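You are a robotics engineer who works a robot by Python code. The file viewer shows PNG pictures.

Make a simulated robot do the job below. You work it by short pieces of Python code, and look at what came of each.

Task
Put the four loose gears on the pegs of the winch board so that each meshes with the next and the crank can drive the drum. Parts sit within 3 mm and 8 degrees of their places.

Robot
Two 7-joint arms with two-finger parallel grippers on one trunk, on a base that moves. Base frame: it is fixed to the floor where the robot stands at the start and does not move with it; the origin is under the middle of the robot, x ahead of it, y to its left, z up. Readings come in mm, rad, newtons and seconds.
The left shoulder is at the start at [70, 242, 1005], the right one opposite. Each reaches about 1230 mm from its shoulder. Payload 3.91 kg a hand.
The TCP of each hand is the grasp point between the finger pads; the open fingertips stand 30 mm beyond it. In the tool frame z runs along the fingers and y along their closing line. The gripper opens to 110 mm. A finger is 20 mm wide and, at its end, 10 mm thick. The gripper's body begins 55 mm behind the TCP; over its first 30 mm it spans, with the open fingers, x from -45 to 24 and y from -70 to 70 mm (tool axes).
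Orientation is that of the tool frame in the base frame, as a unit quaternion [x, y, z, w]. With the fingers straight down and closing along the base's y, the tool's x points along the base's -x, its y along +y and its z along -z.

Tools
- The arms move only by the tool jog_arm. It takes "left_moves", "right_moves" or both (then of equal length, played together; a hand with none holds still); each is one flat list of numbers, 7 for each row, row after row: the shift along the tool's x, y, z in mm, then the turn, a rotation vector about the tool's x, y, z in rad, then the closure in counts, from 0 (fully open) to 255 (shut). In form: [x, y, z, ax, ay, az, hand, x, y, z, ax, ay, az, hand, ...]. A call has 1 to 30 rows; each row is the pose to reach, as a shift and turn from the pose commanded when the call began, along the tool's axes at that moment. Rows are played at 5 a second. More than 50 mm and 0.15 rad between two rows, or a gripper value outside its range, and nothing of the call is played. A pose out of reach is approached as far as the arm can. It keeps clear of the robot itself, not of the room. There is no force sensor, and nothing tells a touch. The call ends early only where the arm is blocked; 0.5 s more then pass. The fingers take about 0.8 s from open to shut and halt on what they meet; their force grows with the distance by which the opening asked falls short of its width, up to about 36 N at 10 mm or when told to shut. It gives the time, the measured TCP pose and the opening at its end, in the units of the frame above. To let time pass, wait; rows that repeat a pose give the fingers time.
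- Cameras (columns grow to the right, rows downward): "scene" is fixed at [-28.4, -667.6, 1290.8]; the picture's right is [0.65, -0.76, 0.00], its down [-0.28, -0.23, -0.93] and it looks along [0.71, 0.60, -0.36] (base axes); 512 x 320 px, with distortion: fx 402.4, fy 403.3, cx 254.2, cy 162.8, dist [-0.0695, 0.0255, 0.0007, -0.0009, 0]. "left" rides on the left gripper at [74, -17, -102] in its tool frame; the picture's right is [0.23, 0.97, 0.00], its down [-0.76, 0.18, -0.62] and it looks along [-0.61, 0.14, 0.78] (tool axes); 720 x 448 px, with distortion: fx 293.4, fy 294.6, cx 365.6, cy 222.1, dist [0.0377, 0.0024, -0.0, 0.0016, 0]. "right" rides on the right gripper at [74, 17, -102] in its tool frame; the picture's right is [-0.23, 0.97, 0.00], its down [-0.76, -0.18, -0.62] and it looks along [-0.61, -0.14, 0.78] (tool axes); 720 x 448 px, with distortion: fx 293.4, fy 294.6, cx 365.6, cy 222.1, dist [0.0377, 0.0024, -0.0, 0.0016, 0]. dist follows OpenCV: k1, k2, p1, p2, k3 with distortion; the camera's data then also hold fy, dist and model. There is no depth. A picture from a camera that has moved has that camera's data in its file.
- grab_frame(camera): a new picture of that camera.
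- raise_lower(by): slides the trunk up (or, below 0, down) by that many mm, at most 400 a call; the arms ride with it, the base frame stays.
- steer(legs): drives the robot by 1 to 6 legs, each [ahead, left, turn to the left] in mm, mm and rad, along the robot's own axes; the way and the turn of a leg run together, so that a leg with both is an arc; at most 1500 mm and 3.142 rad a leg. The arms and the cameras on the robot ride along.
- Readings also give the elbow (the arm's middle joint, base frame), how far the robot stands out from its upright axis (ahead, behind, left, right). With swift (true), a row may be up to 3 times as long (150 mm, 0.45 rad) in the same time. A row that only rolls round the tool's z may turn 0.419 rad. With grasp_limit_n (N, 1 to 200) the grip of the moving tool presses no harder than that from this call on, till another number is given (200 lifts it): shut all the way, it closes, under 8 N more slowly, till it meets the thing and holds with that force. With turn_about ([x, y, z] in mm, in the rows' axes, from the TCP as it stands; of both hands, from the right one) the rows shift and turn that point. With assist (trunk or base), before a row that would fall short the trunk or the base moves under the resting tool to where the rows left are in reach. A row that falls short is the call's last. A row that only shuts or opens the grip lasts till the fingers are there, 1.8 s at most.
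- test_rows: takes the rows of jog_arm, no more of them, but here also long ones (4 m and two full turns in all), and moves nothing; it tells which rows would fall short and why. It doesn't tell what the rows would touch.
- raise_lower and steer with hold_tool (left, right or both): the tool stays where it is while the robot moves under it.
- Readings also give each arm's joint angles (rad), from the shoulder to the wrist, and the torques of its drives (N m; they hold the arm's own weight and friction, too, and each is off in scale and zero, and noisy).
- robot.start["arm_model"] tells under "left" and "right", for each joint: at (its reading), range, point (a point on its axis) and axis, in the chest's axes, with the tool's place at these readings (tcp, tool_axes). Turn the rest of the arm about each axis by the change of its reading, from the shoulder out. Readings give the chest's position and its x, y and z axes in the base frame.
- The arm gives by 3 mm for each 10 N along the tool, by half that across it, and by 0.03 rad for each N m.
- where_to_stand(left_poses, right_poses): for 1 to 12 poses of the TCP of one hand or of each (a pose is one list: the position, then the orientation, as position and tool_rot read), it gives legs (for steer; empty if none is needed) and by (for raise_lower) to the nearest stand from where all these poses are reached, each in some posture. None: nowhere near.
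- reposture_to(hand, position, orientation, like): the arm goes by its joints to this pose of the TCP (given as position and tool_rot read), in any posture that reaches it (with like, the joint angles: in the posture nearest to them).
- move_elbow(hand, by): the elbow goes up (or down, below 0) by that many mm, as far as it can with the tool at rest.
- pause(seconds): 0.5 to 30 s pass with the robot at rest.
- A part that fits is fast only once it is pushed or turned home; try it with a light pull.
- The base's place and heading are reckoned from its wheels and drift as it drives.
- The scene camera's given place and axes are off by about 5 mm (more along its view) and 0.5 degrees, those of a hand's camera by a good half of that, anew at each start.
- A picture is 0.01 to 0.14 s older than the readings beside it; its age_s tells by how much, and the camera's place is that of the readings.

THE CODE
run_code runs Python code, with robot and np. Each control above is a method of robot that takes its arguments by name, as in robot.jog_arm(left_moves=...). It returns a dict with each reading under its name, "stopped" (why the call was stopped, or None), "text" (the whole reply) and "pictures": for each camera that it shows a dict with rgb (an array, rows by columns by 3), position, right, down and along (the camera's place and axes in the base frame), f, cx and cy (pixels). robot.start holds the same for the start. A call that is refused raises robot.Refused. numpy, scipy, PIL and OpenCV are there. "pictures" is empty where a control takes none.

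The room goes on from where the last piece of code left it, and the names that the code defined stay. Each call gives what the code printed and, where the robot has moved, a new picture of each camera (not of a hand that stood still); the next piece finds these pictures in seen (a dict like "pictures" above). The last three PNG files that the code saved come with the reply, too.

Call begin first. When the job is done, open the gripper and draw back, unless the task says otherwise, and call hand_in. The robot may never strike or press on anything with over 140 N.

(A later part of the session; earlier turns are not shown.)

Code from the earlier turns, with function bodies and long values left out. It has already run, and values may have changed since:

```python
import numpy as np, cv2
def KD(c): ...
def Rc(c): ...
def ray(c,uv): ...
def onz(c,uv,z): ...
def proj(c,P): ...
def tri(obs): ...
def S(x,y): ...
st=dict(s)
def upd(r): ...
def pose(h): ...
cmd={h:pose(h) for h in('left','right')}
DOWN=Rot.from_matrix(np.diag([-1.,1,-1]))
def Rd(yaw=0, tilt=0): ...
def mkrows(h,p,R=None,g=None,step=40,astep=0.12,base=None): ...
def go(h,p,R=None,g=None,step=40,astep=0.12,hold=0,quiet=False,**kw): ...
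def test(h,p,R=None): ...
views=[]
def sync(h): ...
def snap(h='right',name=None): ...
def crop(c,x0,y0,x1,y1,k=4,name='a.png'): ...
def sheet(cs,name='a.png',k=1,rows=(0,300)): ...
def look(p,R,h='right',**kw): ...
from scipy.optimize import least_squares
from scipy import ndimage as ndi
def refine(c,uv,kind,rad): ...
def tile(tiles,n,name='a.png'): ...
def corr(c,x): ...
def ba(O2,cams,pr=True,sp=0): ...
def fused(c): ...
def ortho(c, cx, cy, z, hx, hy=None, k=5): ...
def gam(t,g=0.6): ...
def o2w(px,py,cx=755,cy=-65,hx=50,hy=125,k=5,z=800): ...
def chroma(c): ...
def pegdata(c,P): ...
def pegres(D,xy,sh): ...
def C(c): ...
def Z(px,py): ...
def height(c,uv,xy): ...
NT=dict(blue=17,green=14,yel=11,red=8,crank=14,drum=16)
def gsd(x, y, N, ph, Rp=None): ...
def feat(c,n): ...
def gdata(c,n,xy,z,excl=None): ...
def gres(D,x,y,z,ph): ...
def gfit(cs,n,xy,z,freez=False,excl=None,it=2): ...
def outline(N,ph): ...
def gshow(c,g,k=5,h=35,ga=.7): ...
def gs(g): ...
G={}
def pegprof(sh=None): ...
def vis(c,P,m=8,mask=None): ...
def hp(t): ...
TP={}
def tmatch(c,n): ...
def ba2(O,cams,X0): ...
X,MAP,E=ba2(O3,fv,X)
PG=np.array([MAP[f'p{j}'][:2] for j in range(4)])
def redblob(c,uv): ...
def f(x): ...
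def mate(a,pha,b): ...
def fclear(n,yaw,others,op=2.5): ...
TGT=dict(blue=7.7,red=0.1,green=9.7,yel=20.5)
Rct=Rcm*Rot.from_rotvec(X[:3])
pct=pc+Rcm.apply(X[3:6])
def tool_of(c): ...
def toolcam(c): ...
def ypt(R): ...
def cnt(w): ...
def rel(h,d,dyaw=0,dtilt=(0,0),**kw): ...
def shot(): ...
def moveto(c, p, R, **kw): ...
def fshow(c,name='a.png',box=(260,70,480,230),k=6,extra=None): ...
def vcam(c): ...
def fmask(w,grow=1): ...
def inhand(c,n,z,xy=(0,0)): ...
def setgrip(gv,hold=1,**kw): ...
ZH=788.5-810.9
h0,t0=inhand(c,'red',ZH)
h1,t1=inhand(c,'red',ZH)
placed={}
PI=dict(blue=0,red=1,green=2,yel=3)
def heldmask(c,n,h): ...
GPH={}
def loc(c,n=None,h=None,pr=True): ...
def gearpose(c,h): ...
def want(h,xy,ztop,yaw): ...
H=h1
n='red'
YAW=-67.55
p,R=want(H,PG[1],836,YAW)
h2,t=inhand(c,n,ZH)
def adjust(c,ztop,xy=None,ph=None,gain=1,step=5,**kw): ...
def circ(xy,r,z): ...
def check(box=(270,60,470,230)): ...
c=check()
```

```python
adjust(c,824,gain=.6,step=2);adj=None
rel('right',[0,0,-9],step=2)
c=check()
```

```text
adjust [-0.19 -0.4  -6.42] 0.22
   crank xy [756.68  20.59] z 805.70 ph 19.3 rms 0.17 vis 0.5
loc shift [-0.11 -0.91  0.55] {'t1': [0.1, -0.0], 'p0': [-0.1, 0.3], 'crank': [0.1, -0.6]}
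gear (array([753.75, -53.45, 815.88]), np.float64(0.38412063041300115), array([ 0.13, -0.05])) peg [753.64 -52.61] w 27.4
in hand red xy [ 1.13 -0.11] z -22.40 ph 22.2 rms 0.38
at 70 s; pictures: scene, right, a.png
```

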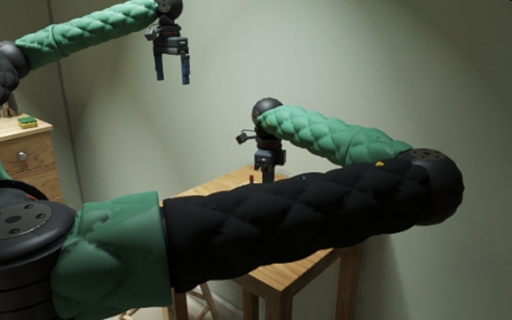

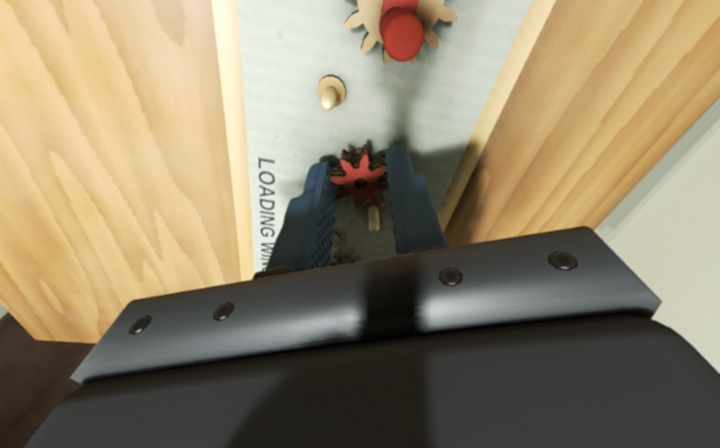

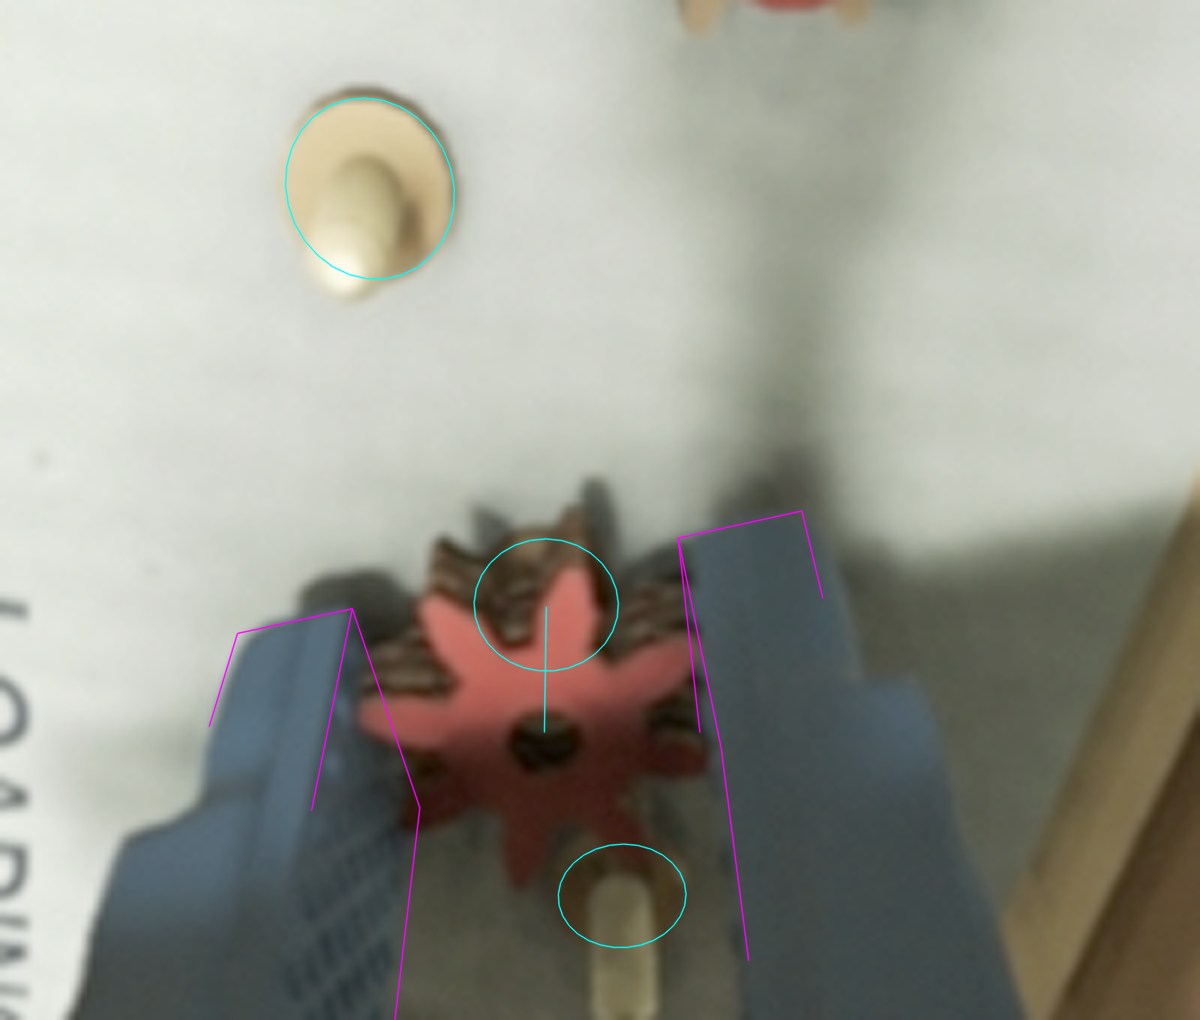

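```python
rel('right',[0,0.3,-9.6],step=2)
c=check()
```

```text
crank xy [756.53  20.18] z 805.70 ph 19.2 rms 0.23 vis 0.5
loc shift [ 0.26 -0.43 -0.55] {'t1': [0.4, -0.3], 'p0': [-0.1, 0.2], 'crank': [-0.3, -0.3]}
gear (array([753.85, -53.23, 806.57]), np.float64(0.3857844660987908), array([ 0.03, -0.18])) peg [753.64 -52.61] w 27.4
in hand red xy [ 1.06 -0.08] z -22.40 ph 22.2 rms 0.38
at 72 s; pictures: scene, right, a.png
```

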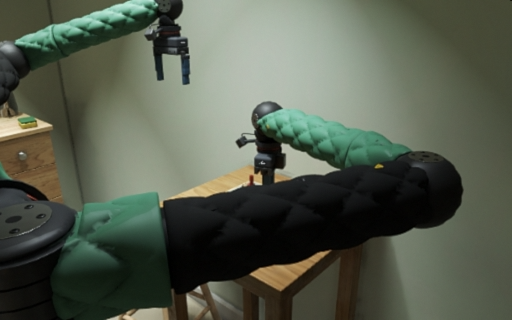

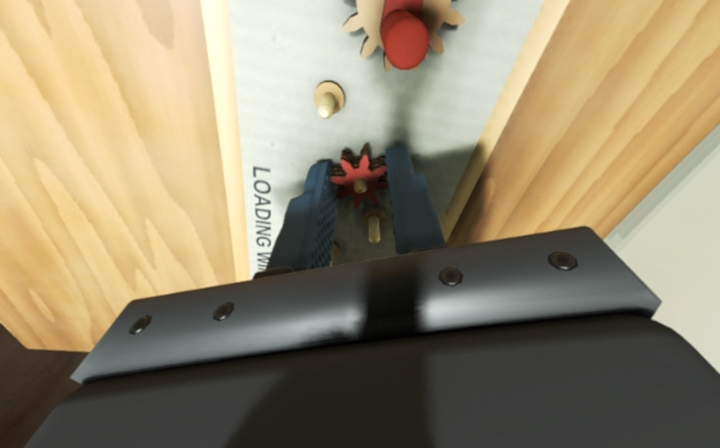

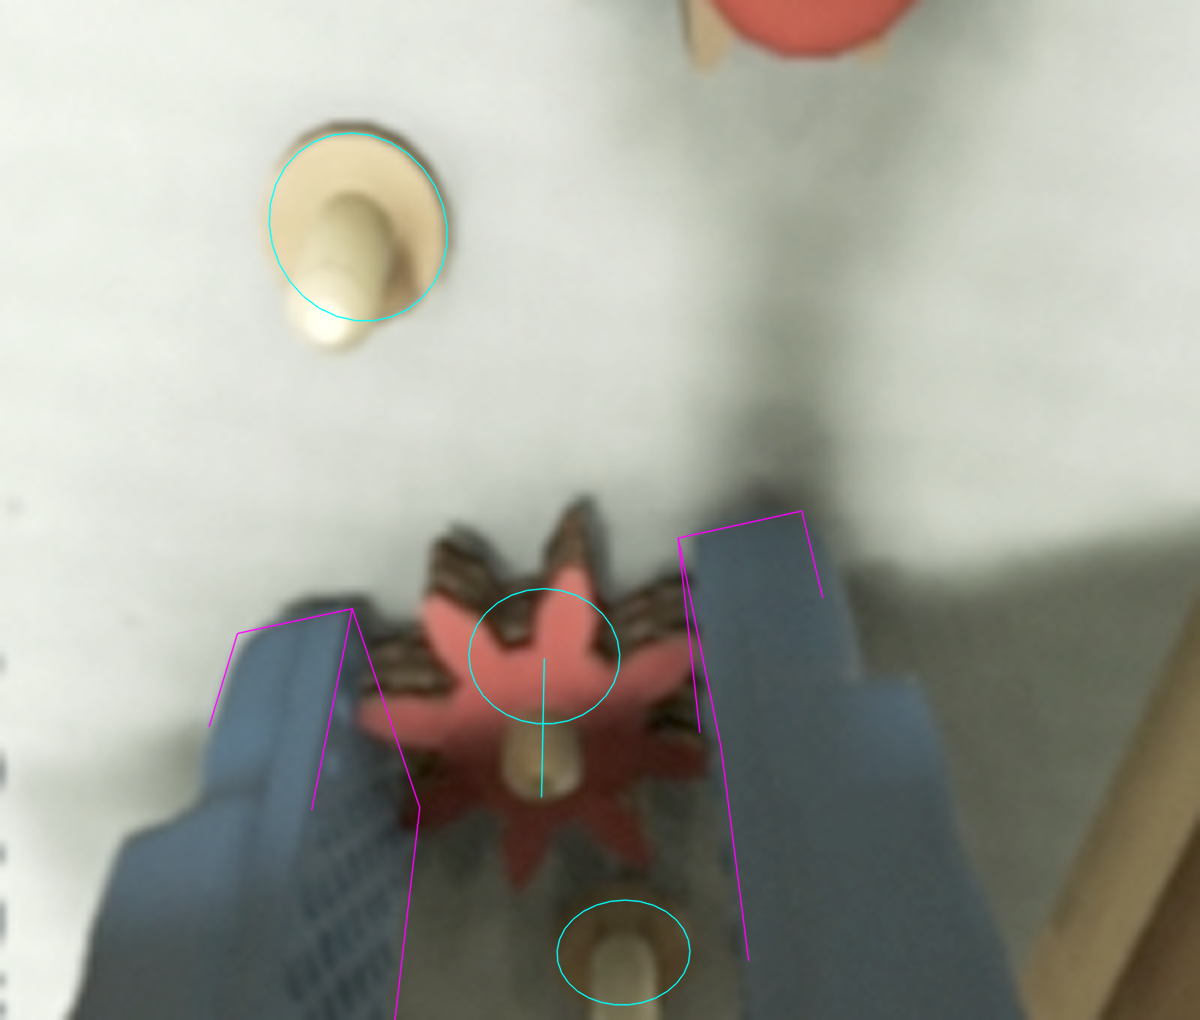

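```python
rel('right',[0,0,-0.7]);setgrip(cnt(36),hold=2)
c=shot();print(st['right_width']);m=fmask(c['w'])
c=loc(c,n,H,pr=False);g=gfit([c],'red',PG[1],806,excl=m);print(gs(g));t0=gshow(c,g)
rel('right',[0,0,25],step=6);rel('right',[0,0,35],step=20)
c=loc(shot(),pr=True);g=gfit([c],'red',PG[1],806,excl=fmask(c['w']));print(gs(g));t1=gshow(c,g)
placed['red']=1
tile([t0,t1],2)
```

```text
36.1
red xy [753.56 -53.14] z 806.00 ph 0.1 rms 0.38
   crank xy [756.76  20.11] z 805.70 ph 19.4 rms 0.20 vis 0.5
loc shift [-0.1  -0.38 -0.02] {'t1': [0.2, -0.1], 'p0': [-0.1, 0.2], 'crank': [-0.0, -0.3]}
red xy [753.55 -52.36] z 806.00 ph 44.8 rms 0.36
at 76 s; pictures: scene, right, a.png
```

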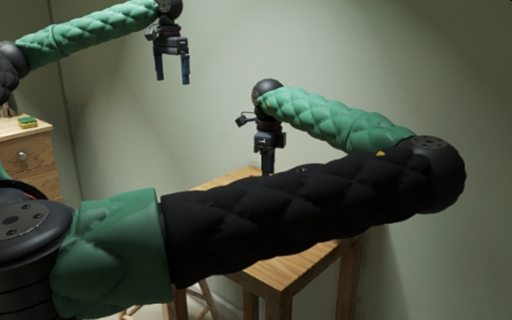

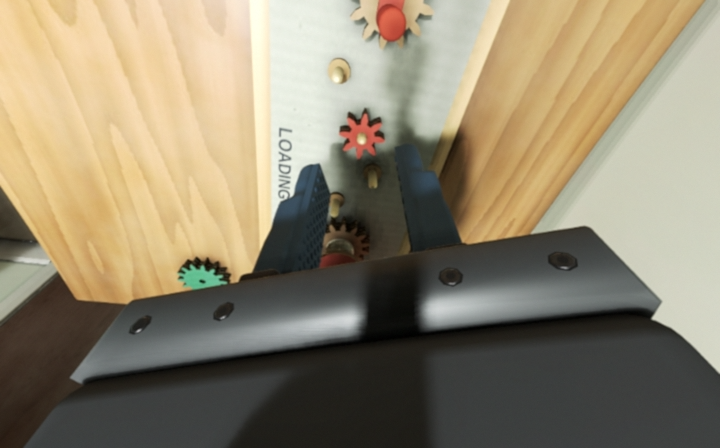

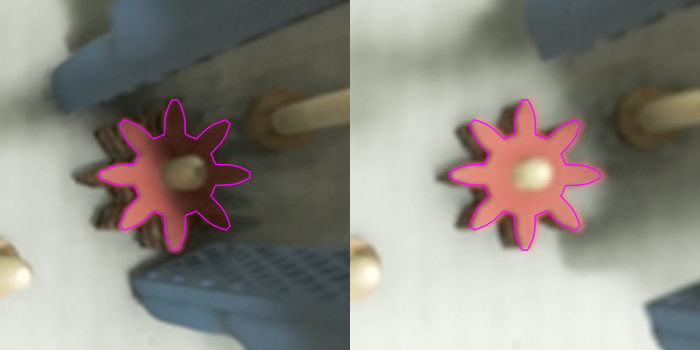

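```python
n='yel'
moveto(c,[780,-100,905],Rd(-50),step=30)
sync('right');go('right',[845,-203,890],Rd(-8.3),g=cnt(56),step=30);print(st['stands out'])
c=shot();g=gfit([c],n,MAP[n],788.5,excl=fmask(c['w']));print(gs(g));print(tool_of(c)[0])
tile([gshow(c,g)],1)
```

```text
right at [ 845.3 -202.6  890.3] err [0.3 0.4 0.3] rot err deg [0.01 0.11 0.04] w 56.3
[903.0, 270.0, 739.0, 658.0]
yel xy [ 868.59 -203.44] z 788.50 ph 16.2 rms 0.46
[ 845.54 -203.18  890.48]
at 80 s; pictures: scene, right, a.png
```

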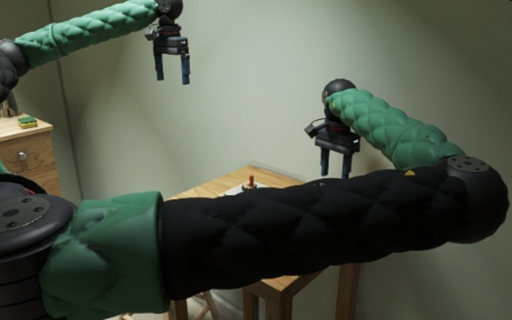

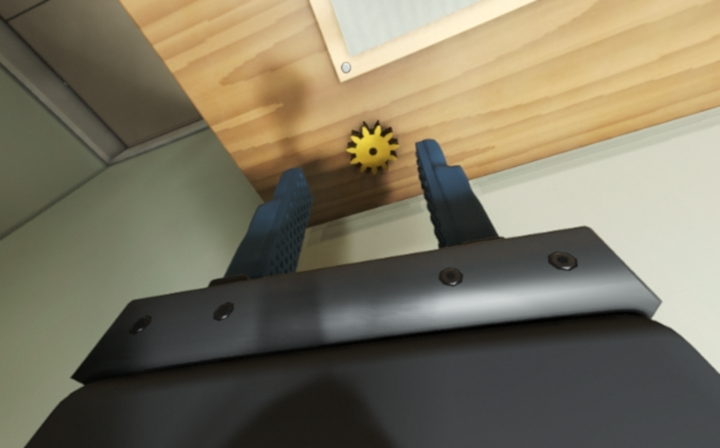

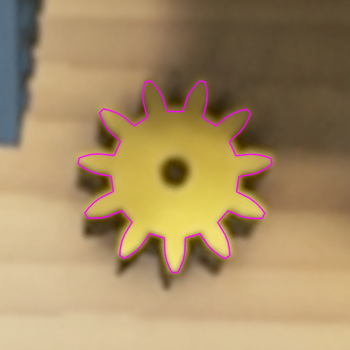

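```python
T=[]
for i in (13,14,20,21,22):
    cc=C(views[i]);a=proj(cc,[925,-318,785]);k=4
    print(i,a,views[i]['tcp'][0])
    T.append(cv2.warpAffine(cc['rgb'],np.array([[k,0,160-k*round(a[0])],[0,k,160-k*round(a[1])]],float),(320,320),flags=cv2.INTER_CUBIC))
tile(T,5)
```

```text
13 [ 72.48 144.01] [ 758.9 -149.7  914.4]
14 [269.58 271.76] [ 769.9 -169.6  915. ]
20 [ 52.54 290.51] [869.  -59.5 833.5]
21 [ 25.42 319.85] [869.2 -60.8 810.8]
22 [ 25.95 319.07] [868.5 -61.7 811.1]
at 80 s; pictures: a.png
```

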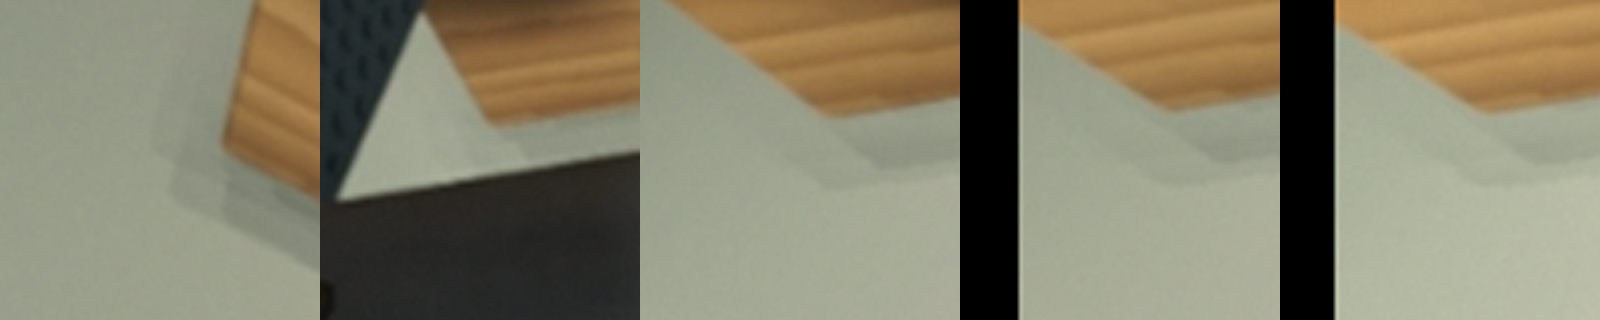

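```python
def hole(c,xy,z):
    t=ortho(c,xy[0],xy[1],z,7,k=10).astype(float).max(2);yy,xx=np.mgrid[:140,:140];u=v=69.5
    for _ in range(4):
        r=np.hypot(xx-u,yy-v);ring=(r>45)&(r<60)
        A=lambda m:np.c_[np.ones(m.sum()),xx[m],yy[m]]
        co=np.linalg.lstsq(A(ring),np.log(t[ring]+5),rcond=None)[0]
        q=np.log(t+5)-(co[0]+co[1]*xx+co[2]*yy);q=np.exp(q);lo=np.percentile(q[r<20],50)
        w=np.clip(((1-q)/(1-lo)-.3)/.4,0,1)*(r<45)
        u,v=(w*xx).sum()/w.sum(),(w*yy).sum()/w.sum()
    return np.array([xy[0]+7-(v+.5)/10,xy[1]+7-(u+.5)/10]),np.sqrt(w.sum()/np.pi)/10
print(hole(c,g['xy'],788.5))
xy=hole(c,g['xy'],788.5)[0]
moveto(c,[xy[0]-2,xy[1],836],Rd(-8.3),step=10)
c=shot();p,R=tool_of(c);g=gfit([c],n,xy,788.5,excl=fmask(c['w']));xy=hole(c,g['xy'],788.5)[0];print(p,ypt(R),st['stands out'],gs(g),xy)
moveto(c,[xy[0]-1,xy[1],811],Rd(-8.3),step=6,g=cnt(50))
c=shot();p,R=tool_of(c);g=gfit([c],n,xy,788.5,excl=fmask(c['w']));xy=hole(c,g['xy'],788.5)[0];print(p,ypt(R),st['stands out'],gs(g),xy)
print(R.inv().apply(np.r_[xy,788.5]-p))
fshow(c)
```

```text
(array([ 869.16, -203.45]), np.float64(2.930248392757828))
[ 866.31 -203.84  836.05] (np.float64(-8.57547815166788), array([-0.05, -0.09])) [923.0, 270.0, 740.0, 647.0] yel xy [ 867.86 -203.74] z 788.50 ph 16.1 rms 0.43 [ 868.25 -203.82]
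[ 867.49 -202.67  811.26] (np.float64(-8.065649047448261), array([0.25, 0.04])) [923.0, 270.0, 740.0, 646.0] yel xy [ 867.51 -203.09] z 788.50 ph 16.2 rms 0.40 [ 867.99 -203.17]
[-0.47 -0.45 22.76]
at 84 s; pictures: scene, right, a.png
```

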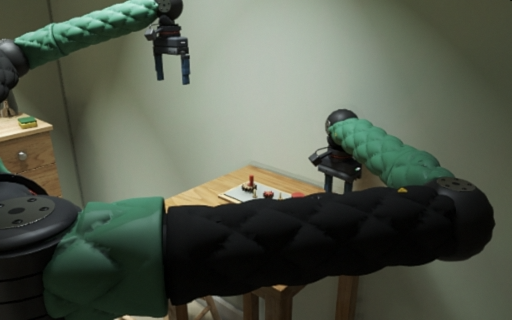

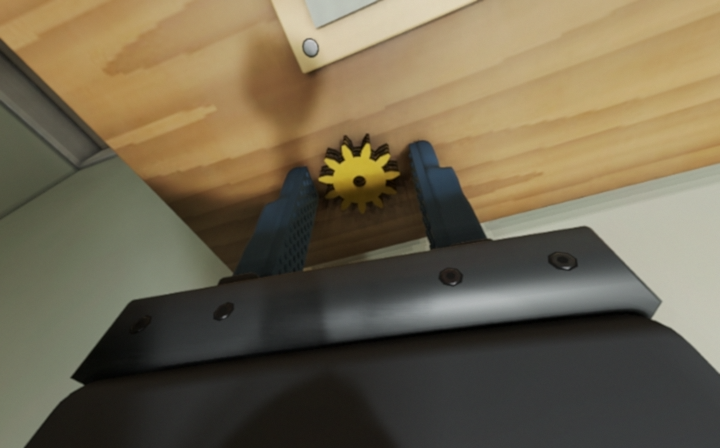

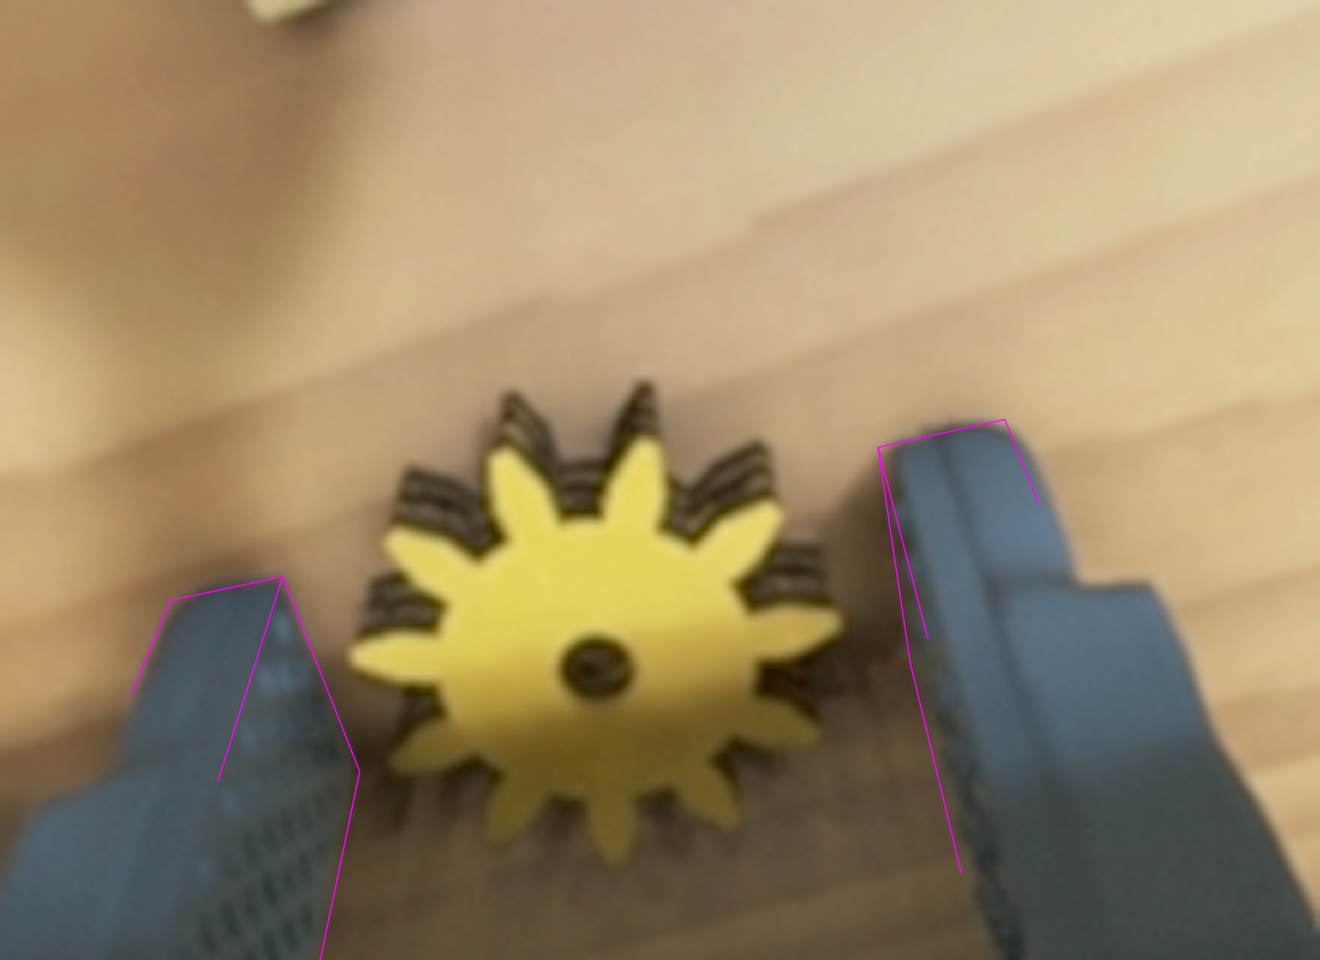

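```python
def inhand(c,n,z,xy=(0,0)):
    v=vcam(c);g=gfit([v],n,xy,z,excl=fmask(c['w']));g['fit']=g['xy'].copy()
    g['hole']=hole(v,g['xy'],z);return g,gshow(v,g,k=8)
z0=p[2]
setgrip(255,hold=2,grasp_limit_n=20)
c=shot();p,R=tool_of(c);print(p,ypt(R),st['right_width'])
ZH=788.5-(p[2]+z0)/2
h0,t0=inhand(c,n,ZH);print(gs(h0),h0['hole'])
rel('right',[-3,0,25],step=8);rel('right',[-30,0,55],step=20)
c=shot();h1,t1=inhand(c,n,ZH);print(gs(h1),h1['hole'],st['right_width'])
tile([t0,t1],2)
```

```text
[ 867.34 -203.04  811.13] (np.float64(-7.980515821188646), array([0.4 , 0.25])) 37.5
yel xy [-0.09 -0.28] z -22.69 ph 24.5 rms 0.39 (array([ 0.44, -0.29]), np.float64(3.1132274762476877))
yel xy [ 0.01 -0.39] z -22.69 ph 24.6 rms 0.41 (array([ 0.53, -0.28]), np.float64(3.1188427662807423)) 37.5
at 89 s; pictures: scene, right, a.png
```

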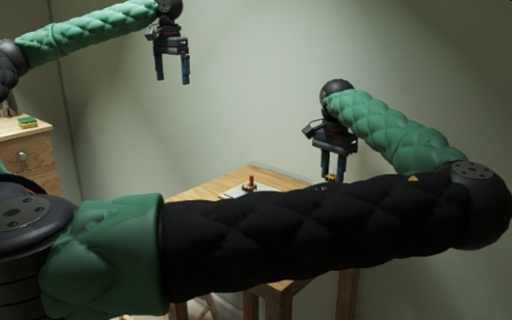

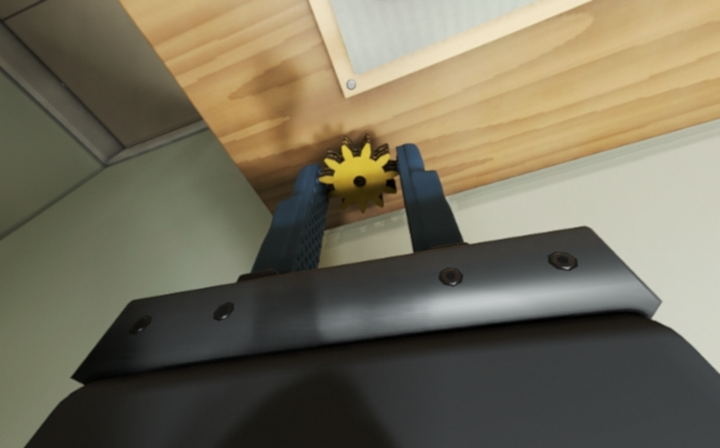

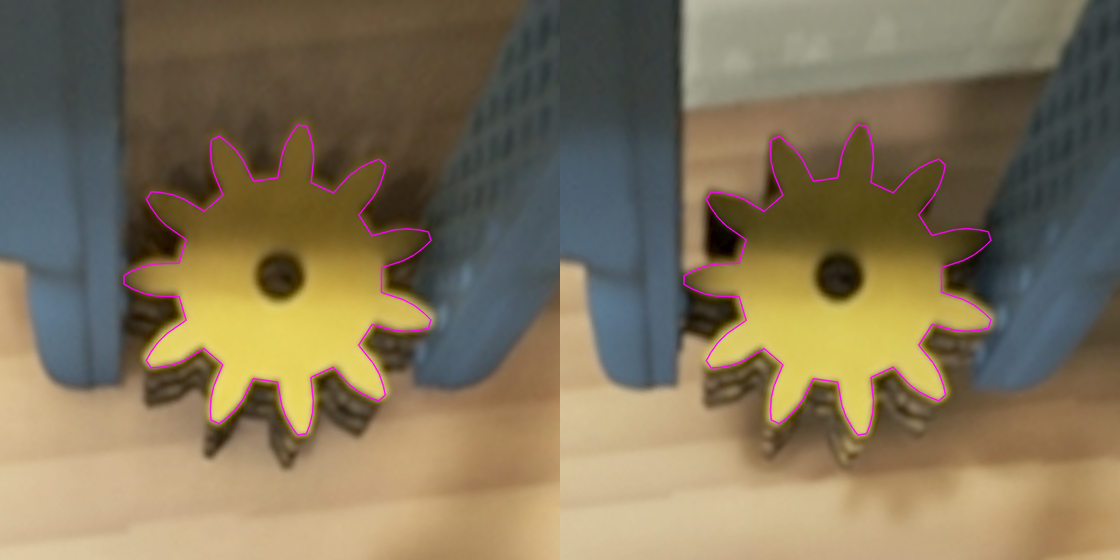

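```python
H=dict(h1);H['xy']=(h1['fit']+h1['hole'][0])/2
YAW=20.5-24.55-2*360/11;print(YAW)
p,R=want(H,PG[3]+[-1,2],872,YAW);print(test('right',p,R))
moveto(c,p,R,step=25)
c=shot();p,R=want(H,PG[3],847,YAW);moveto(c,p,R,step=8)
c=check()
```

```text
-69.50454545454545
every row is in reach
   red xy [753.62 -52.06] z 806.00 ph 45.0 rms 0.19 vis 0.75
loc shift [-0.02 -0.34 -0.15] {'t1': [0.1, -0.3], 't2': [-0.1, -0.2], 't3': [-0.0, -0.3], 'p2': [0.1, 0.3], 'red': [-0.1, 0.6]}
gear (array([ 742.1 , -112.63,  848.6 ]), np.float64(20.575143746591635), array([-0.03, -0.23])) peg [ 742.34 -113.04] w 37.5
in hand yel xy [-0.05 -0.19] z -22.69 ph 23.9 rms 0.46
at 93 s; pictures: scene, right, a.png
```

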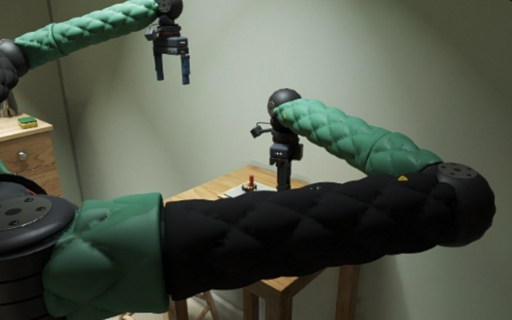

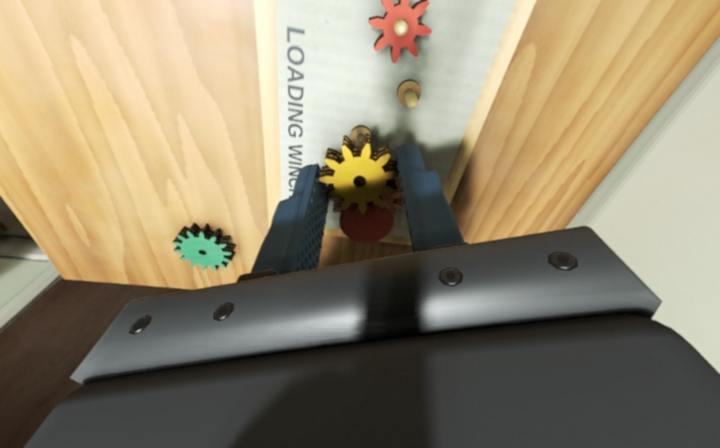

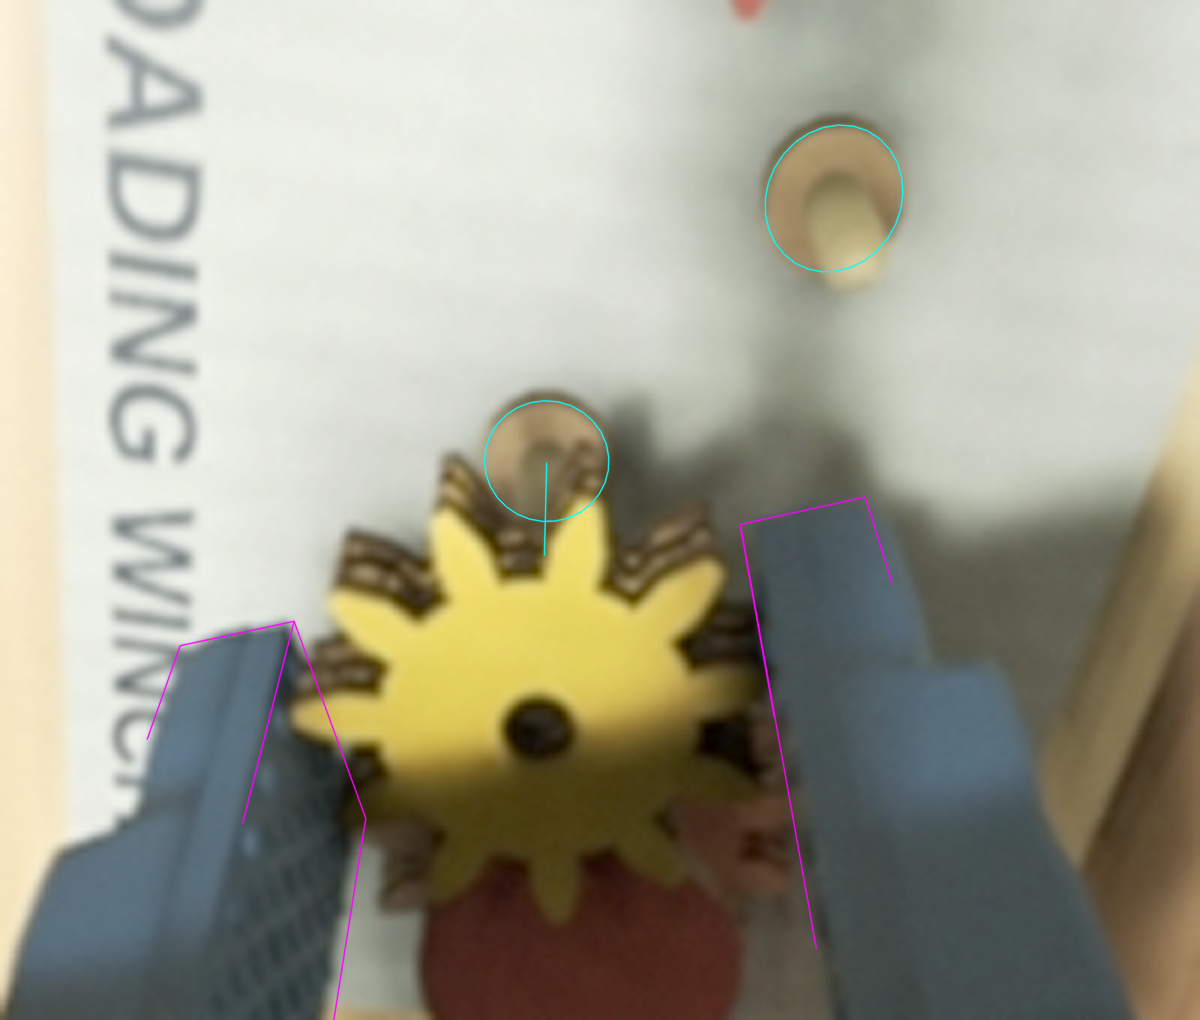

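```python
adjust(c,830.5,gain=.5,step=4);c=check()
```

```text
adjust [  0.12  -0.21 -18.1 ] -0.08
   drum xy [ 749.42 -149.86] z 806.30 ph 21.7 rms 0.55 vis 0.5
   red xy [753.04 -52.03] z 806.00 ph 45.0 rms 0.17 vis 0.75
loc shift [ 0.5  -0.37  0.37] {'t1': [-0.0, -0.4], 't2': [-0.1, -0.3], 'p2': [0.3, 0.3], 'red': [-0.1, 0.5]}
gear (array([ 742.39, -113.72,  830.15]), np.float64(20.58255221572277), array([-0.05, -0.21])) peg [ 742.34 -113.04] w 37.5
in hand yel xy [-0.17 -0.19] z -22.69 ph 24.0 rms 0.46
at 95 s; pictures: scene, right, a.png
```

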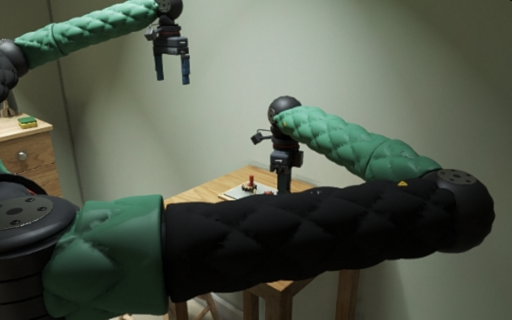

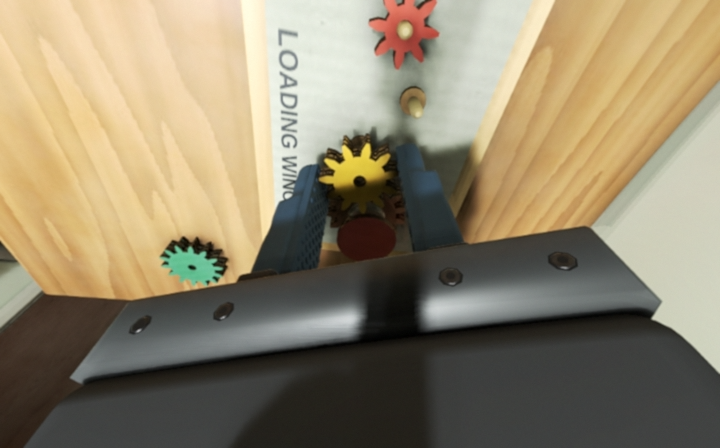

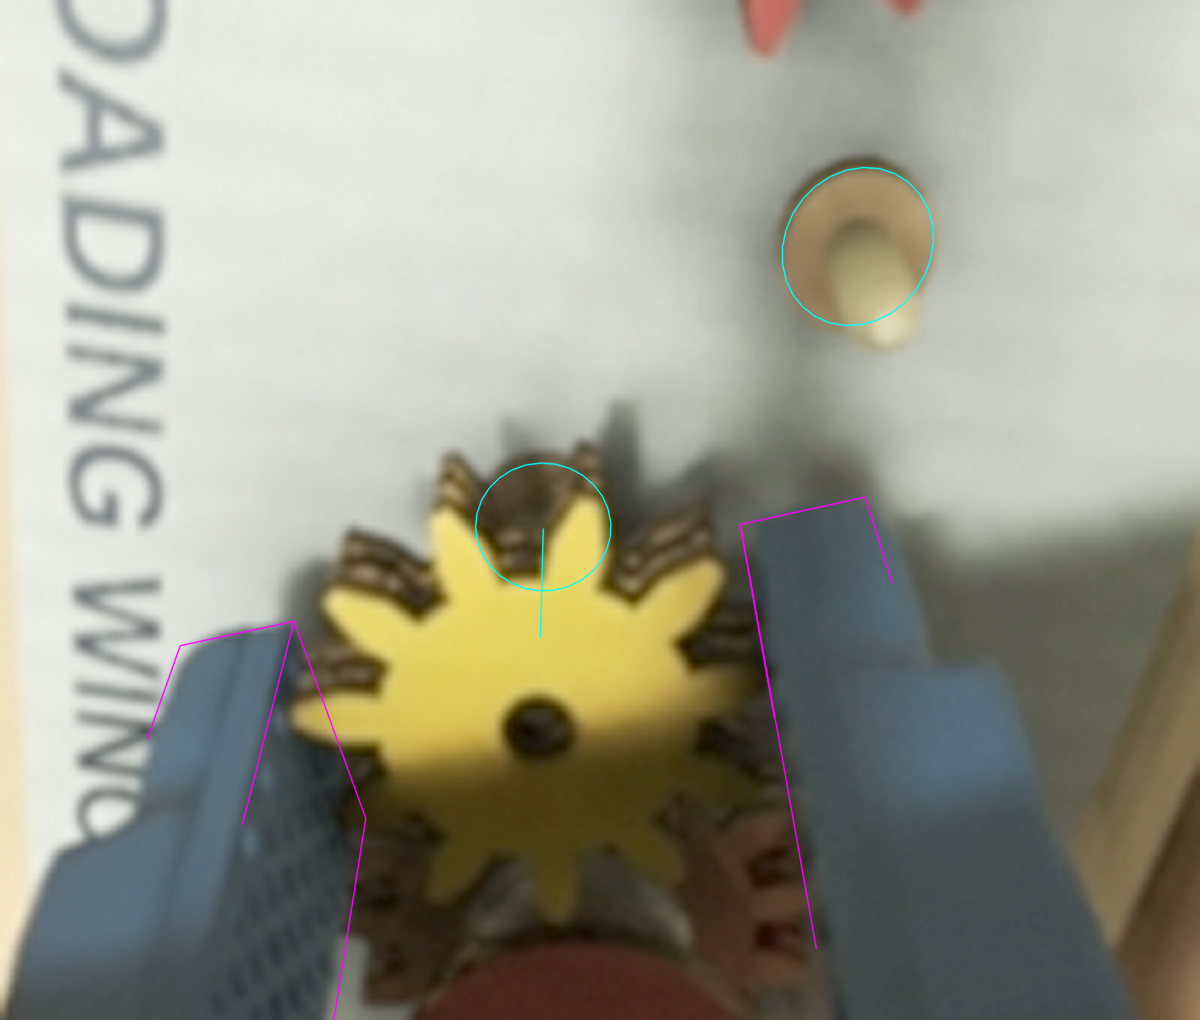

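```python
adjust(c,815,gain=.7,step=2);c=check()
```

```text
adjust [ -0.03   0.48 -15.15] -0.08
   red xy [754.14 -51.97] z 806.00 ph 44.9 rms 0.16 vis 0.83
loc shift [-0.58 -0.43  0.63] {'t1': [-0.2, -0.4], 't2': [-0.1, -0.2], 'p2': [0.3, 0.3], 'red': [-0.2, 0.4]}
gear (array([ 742.31, -113.6 ,  814.83]), np.float64(20.013047310543584), array([ 0.28, -0.18])) peg [ 742.34 -113.04] w 37.5
in hand yel xy [-0.19 -0.25] z -22.69 ph 24.1 rms 0.45
at 97 s; pictures: scene, right, a.png
```

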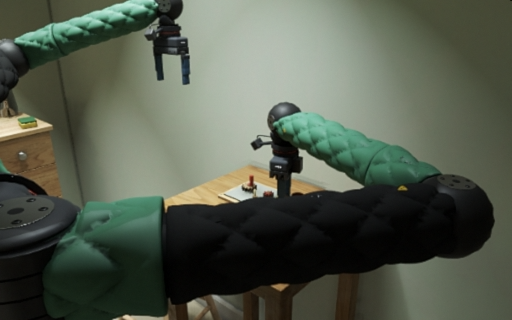

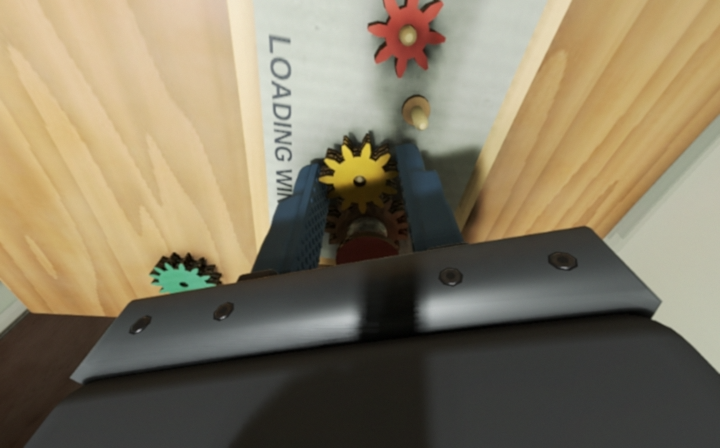

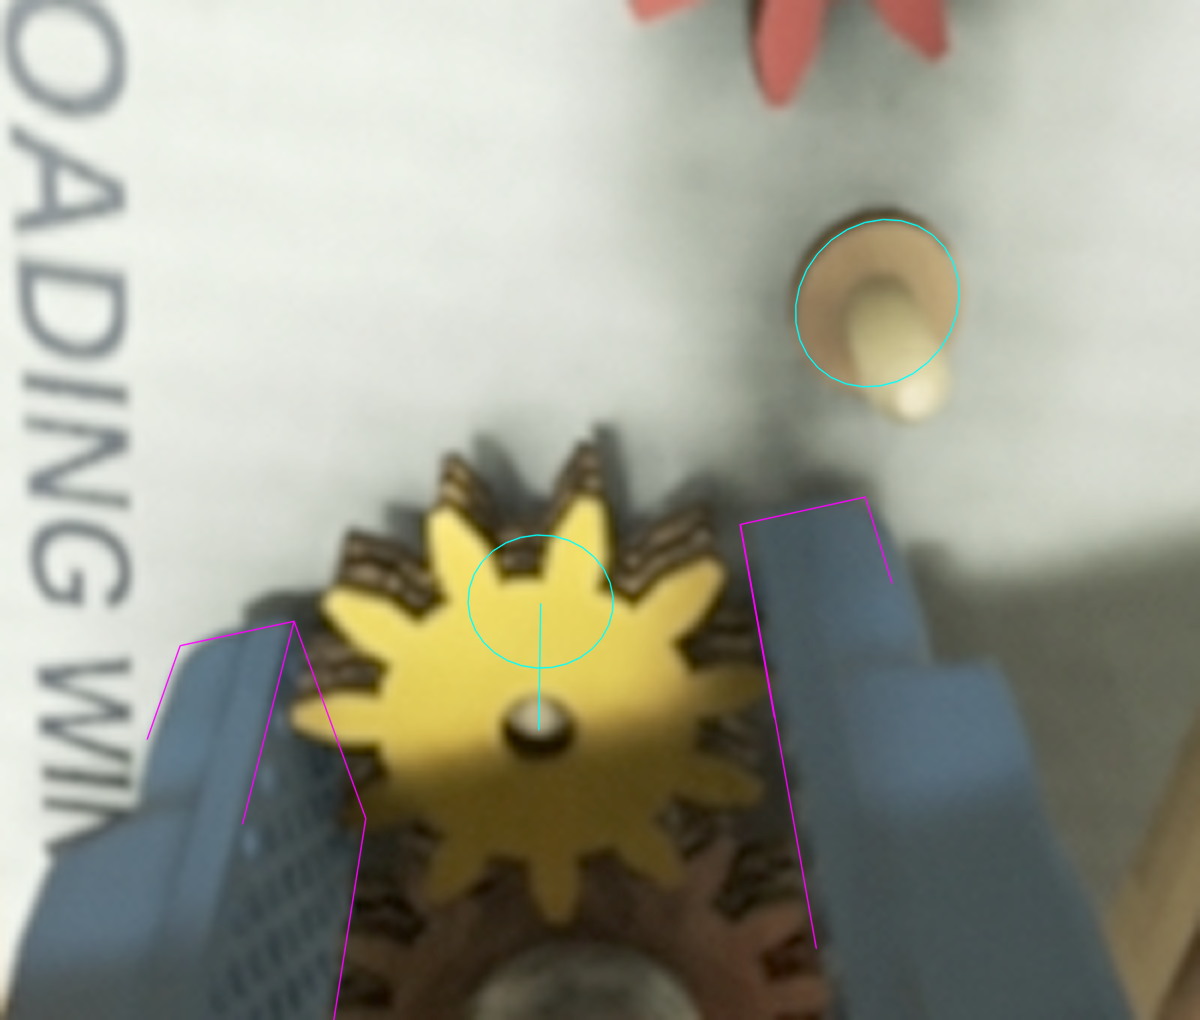

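```python
adjust(c,806,gain=.5,step=2);c=check()
```

```text
adjust [ 0.01  0.28 -8.83] 0.49
   red xy [753.29 -52.16] z 806.00 ph 44.8 rms 0.16 vis 0.83
loc shift [ 0.34 -0.29  0.46] {'t1': [-0.1, -0.2], 't2': [-0.1, -0.2], 'p2': [0.4, 0.2], 'red': [-0.3, 0.3]}
gear (array([ 742.2 , -113.63,  805.59]), np.float64(20.393653307183982), array([ 0.04, -0.07])) peg [ 742.34 -113.04] w 37.5
in hand yel xy [-0.18 -0.21] z -22.69 ph 24.1 rms 0.44
at 99 s; pictures: scene, right, a.png
```

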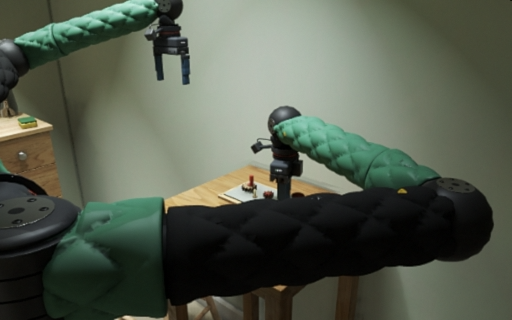

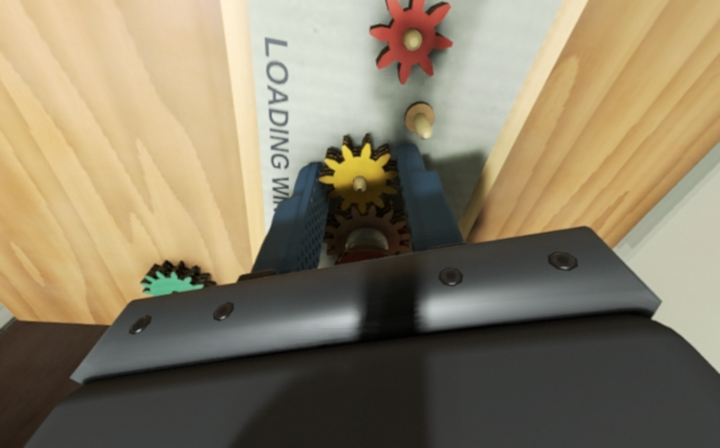

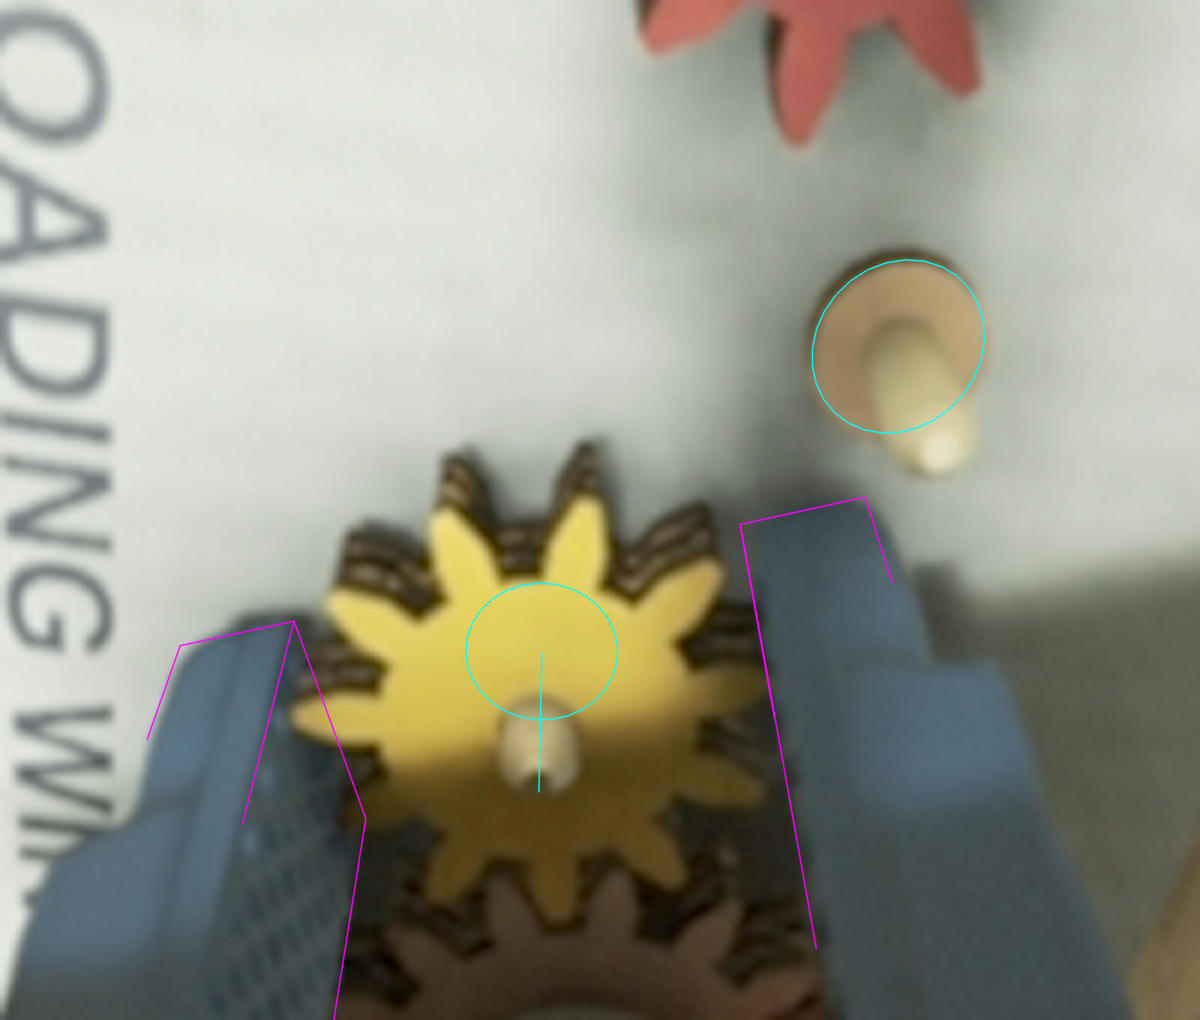

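```python
def release(w):
    setgrip(cnt(w),hold=2)
    c=shot();print('w',st['right_width']);m=fmask(c['w'])
    h,_=inhand(c,n,H['z'],H['xy']);print('after release',gs(h))
    c=loc(c,n,H,pr=False);g=gfit([c],n,PG[PI[n]],806,excl=m);print(gs(g));t0=gshow(c,g)
    rel('right',[0,0,40],step=6);rel('right',[0,0,25],step=20)
    placed[n]=PI[n]
    c=loc(shot(),pr=True);g=gfit([c],n,PG[PI[n]],806,excl=fmask(c['w']));print(gs(g));t1=gshow(c,g)
    tile([t0,t1],2);return c
c=release(44)
```

```text
w 43.4
after release yel xy [ 1.17 -0.1 ] z -22.69 ph 24.3 rms 0.44
yel xy [ 742.08 -112.81] z 806.00 ph 20.1 rms 0.43
   drum xy [ 762.23 -144.95] z 806.30 ph 2.9 rms 0.62 vis 1.0
   red xy [753.76 -52.05] z 806.00 ph 44.7 rms 0.19 vis 0.75
   yel xy [ 742.31 -111.85] z 806.00 ph 20.0 rms 0.48 vis 1.0
loc shift [-0.06 -0.4   0.27] {'t1': [-0.0, -0.3], 't2': [-0.1, -0.2], 't3': [0.1, -0.2], 'p2': [0.2, 0.1], 'red': [-0.3, 0.2], 'yel': [-0.0, 1.0]}
yel xy [ 742.26 -112.3 ] z 806.00 ph 20.0 rms 0.46
at 104 s; pictures: scene, right, a.png
```

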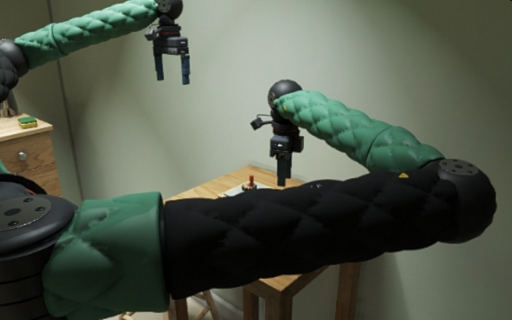

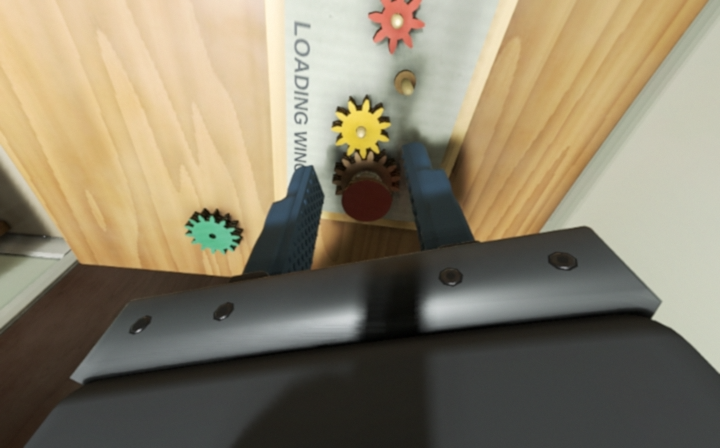

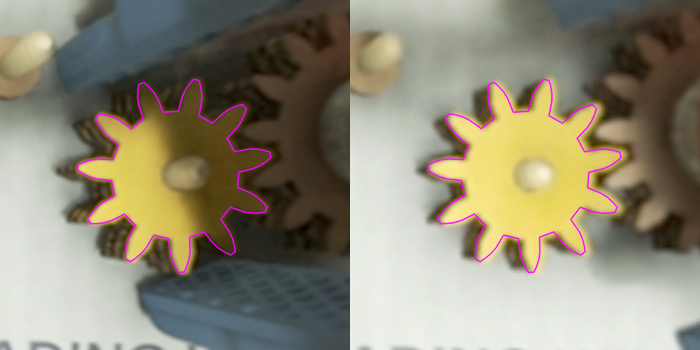

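```python
def approach(n_,yaw,wopen,off=(0,0)):
    global n,c,p,R,g,xy
    n=n_;o=(Rd(yaw)*DOWN.inv()).apply([*off,0])[:2]
    sync('right');go('right',[*MAP[n][:2],897],Rd(yaw),g=cnt(wopen+6),step=30,quiet=True)
    c=shot();xy=MAP[n][:2]
    for z,w,stp in[(836,wopen+6,12),(811,wopen,6)]:
        moveto(c,[*(xy-o),z],Rd(yaw),step=stp,g=cnt(w))
        c=shot();p,R=tool_of(c);g=gfit([c],n,xy,788.5,excl=fmask(c['w']));xy=(hole(c,g['xy'],788.5)[0]+g['xy'])/2
        print(p,ypt(R),gs(g),xy,'in tool',R.inv().apply(np.r_[xy,788.5]-p))
        assert np.linalg.norm(xy-MAP[n][:2])<3
    fshow(c,box=(240,70,480,240))
print(test('right',[567,58,897],Rd(-51.4)))
approach('blue',-51.4,68)
```

```text
every row is in reach
[567.7   61.75 834.71] (np.float64(-51.72151981280189), array([-0.08,  0.28])) blue xy [567.76  57.72] z 788.50 ph 6.6 rms 0.39 [567.79  57.63] in tool [-3.51 -2.57 46.19]
[567.79  57.04 811.93] (np.float64(-51.38091180403245), array([ 0.29, -0.01])) blue xy [568.52  56.81] z 788.50 ph 6.6 rms 0.43 [568.56  56.74] in tool [-0.64  0.32 23.44]
at 111 s; pictures: scene, right, a.png
```

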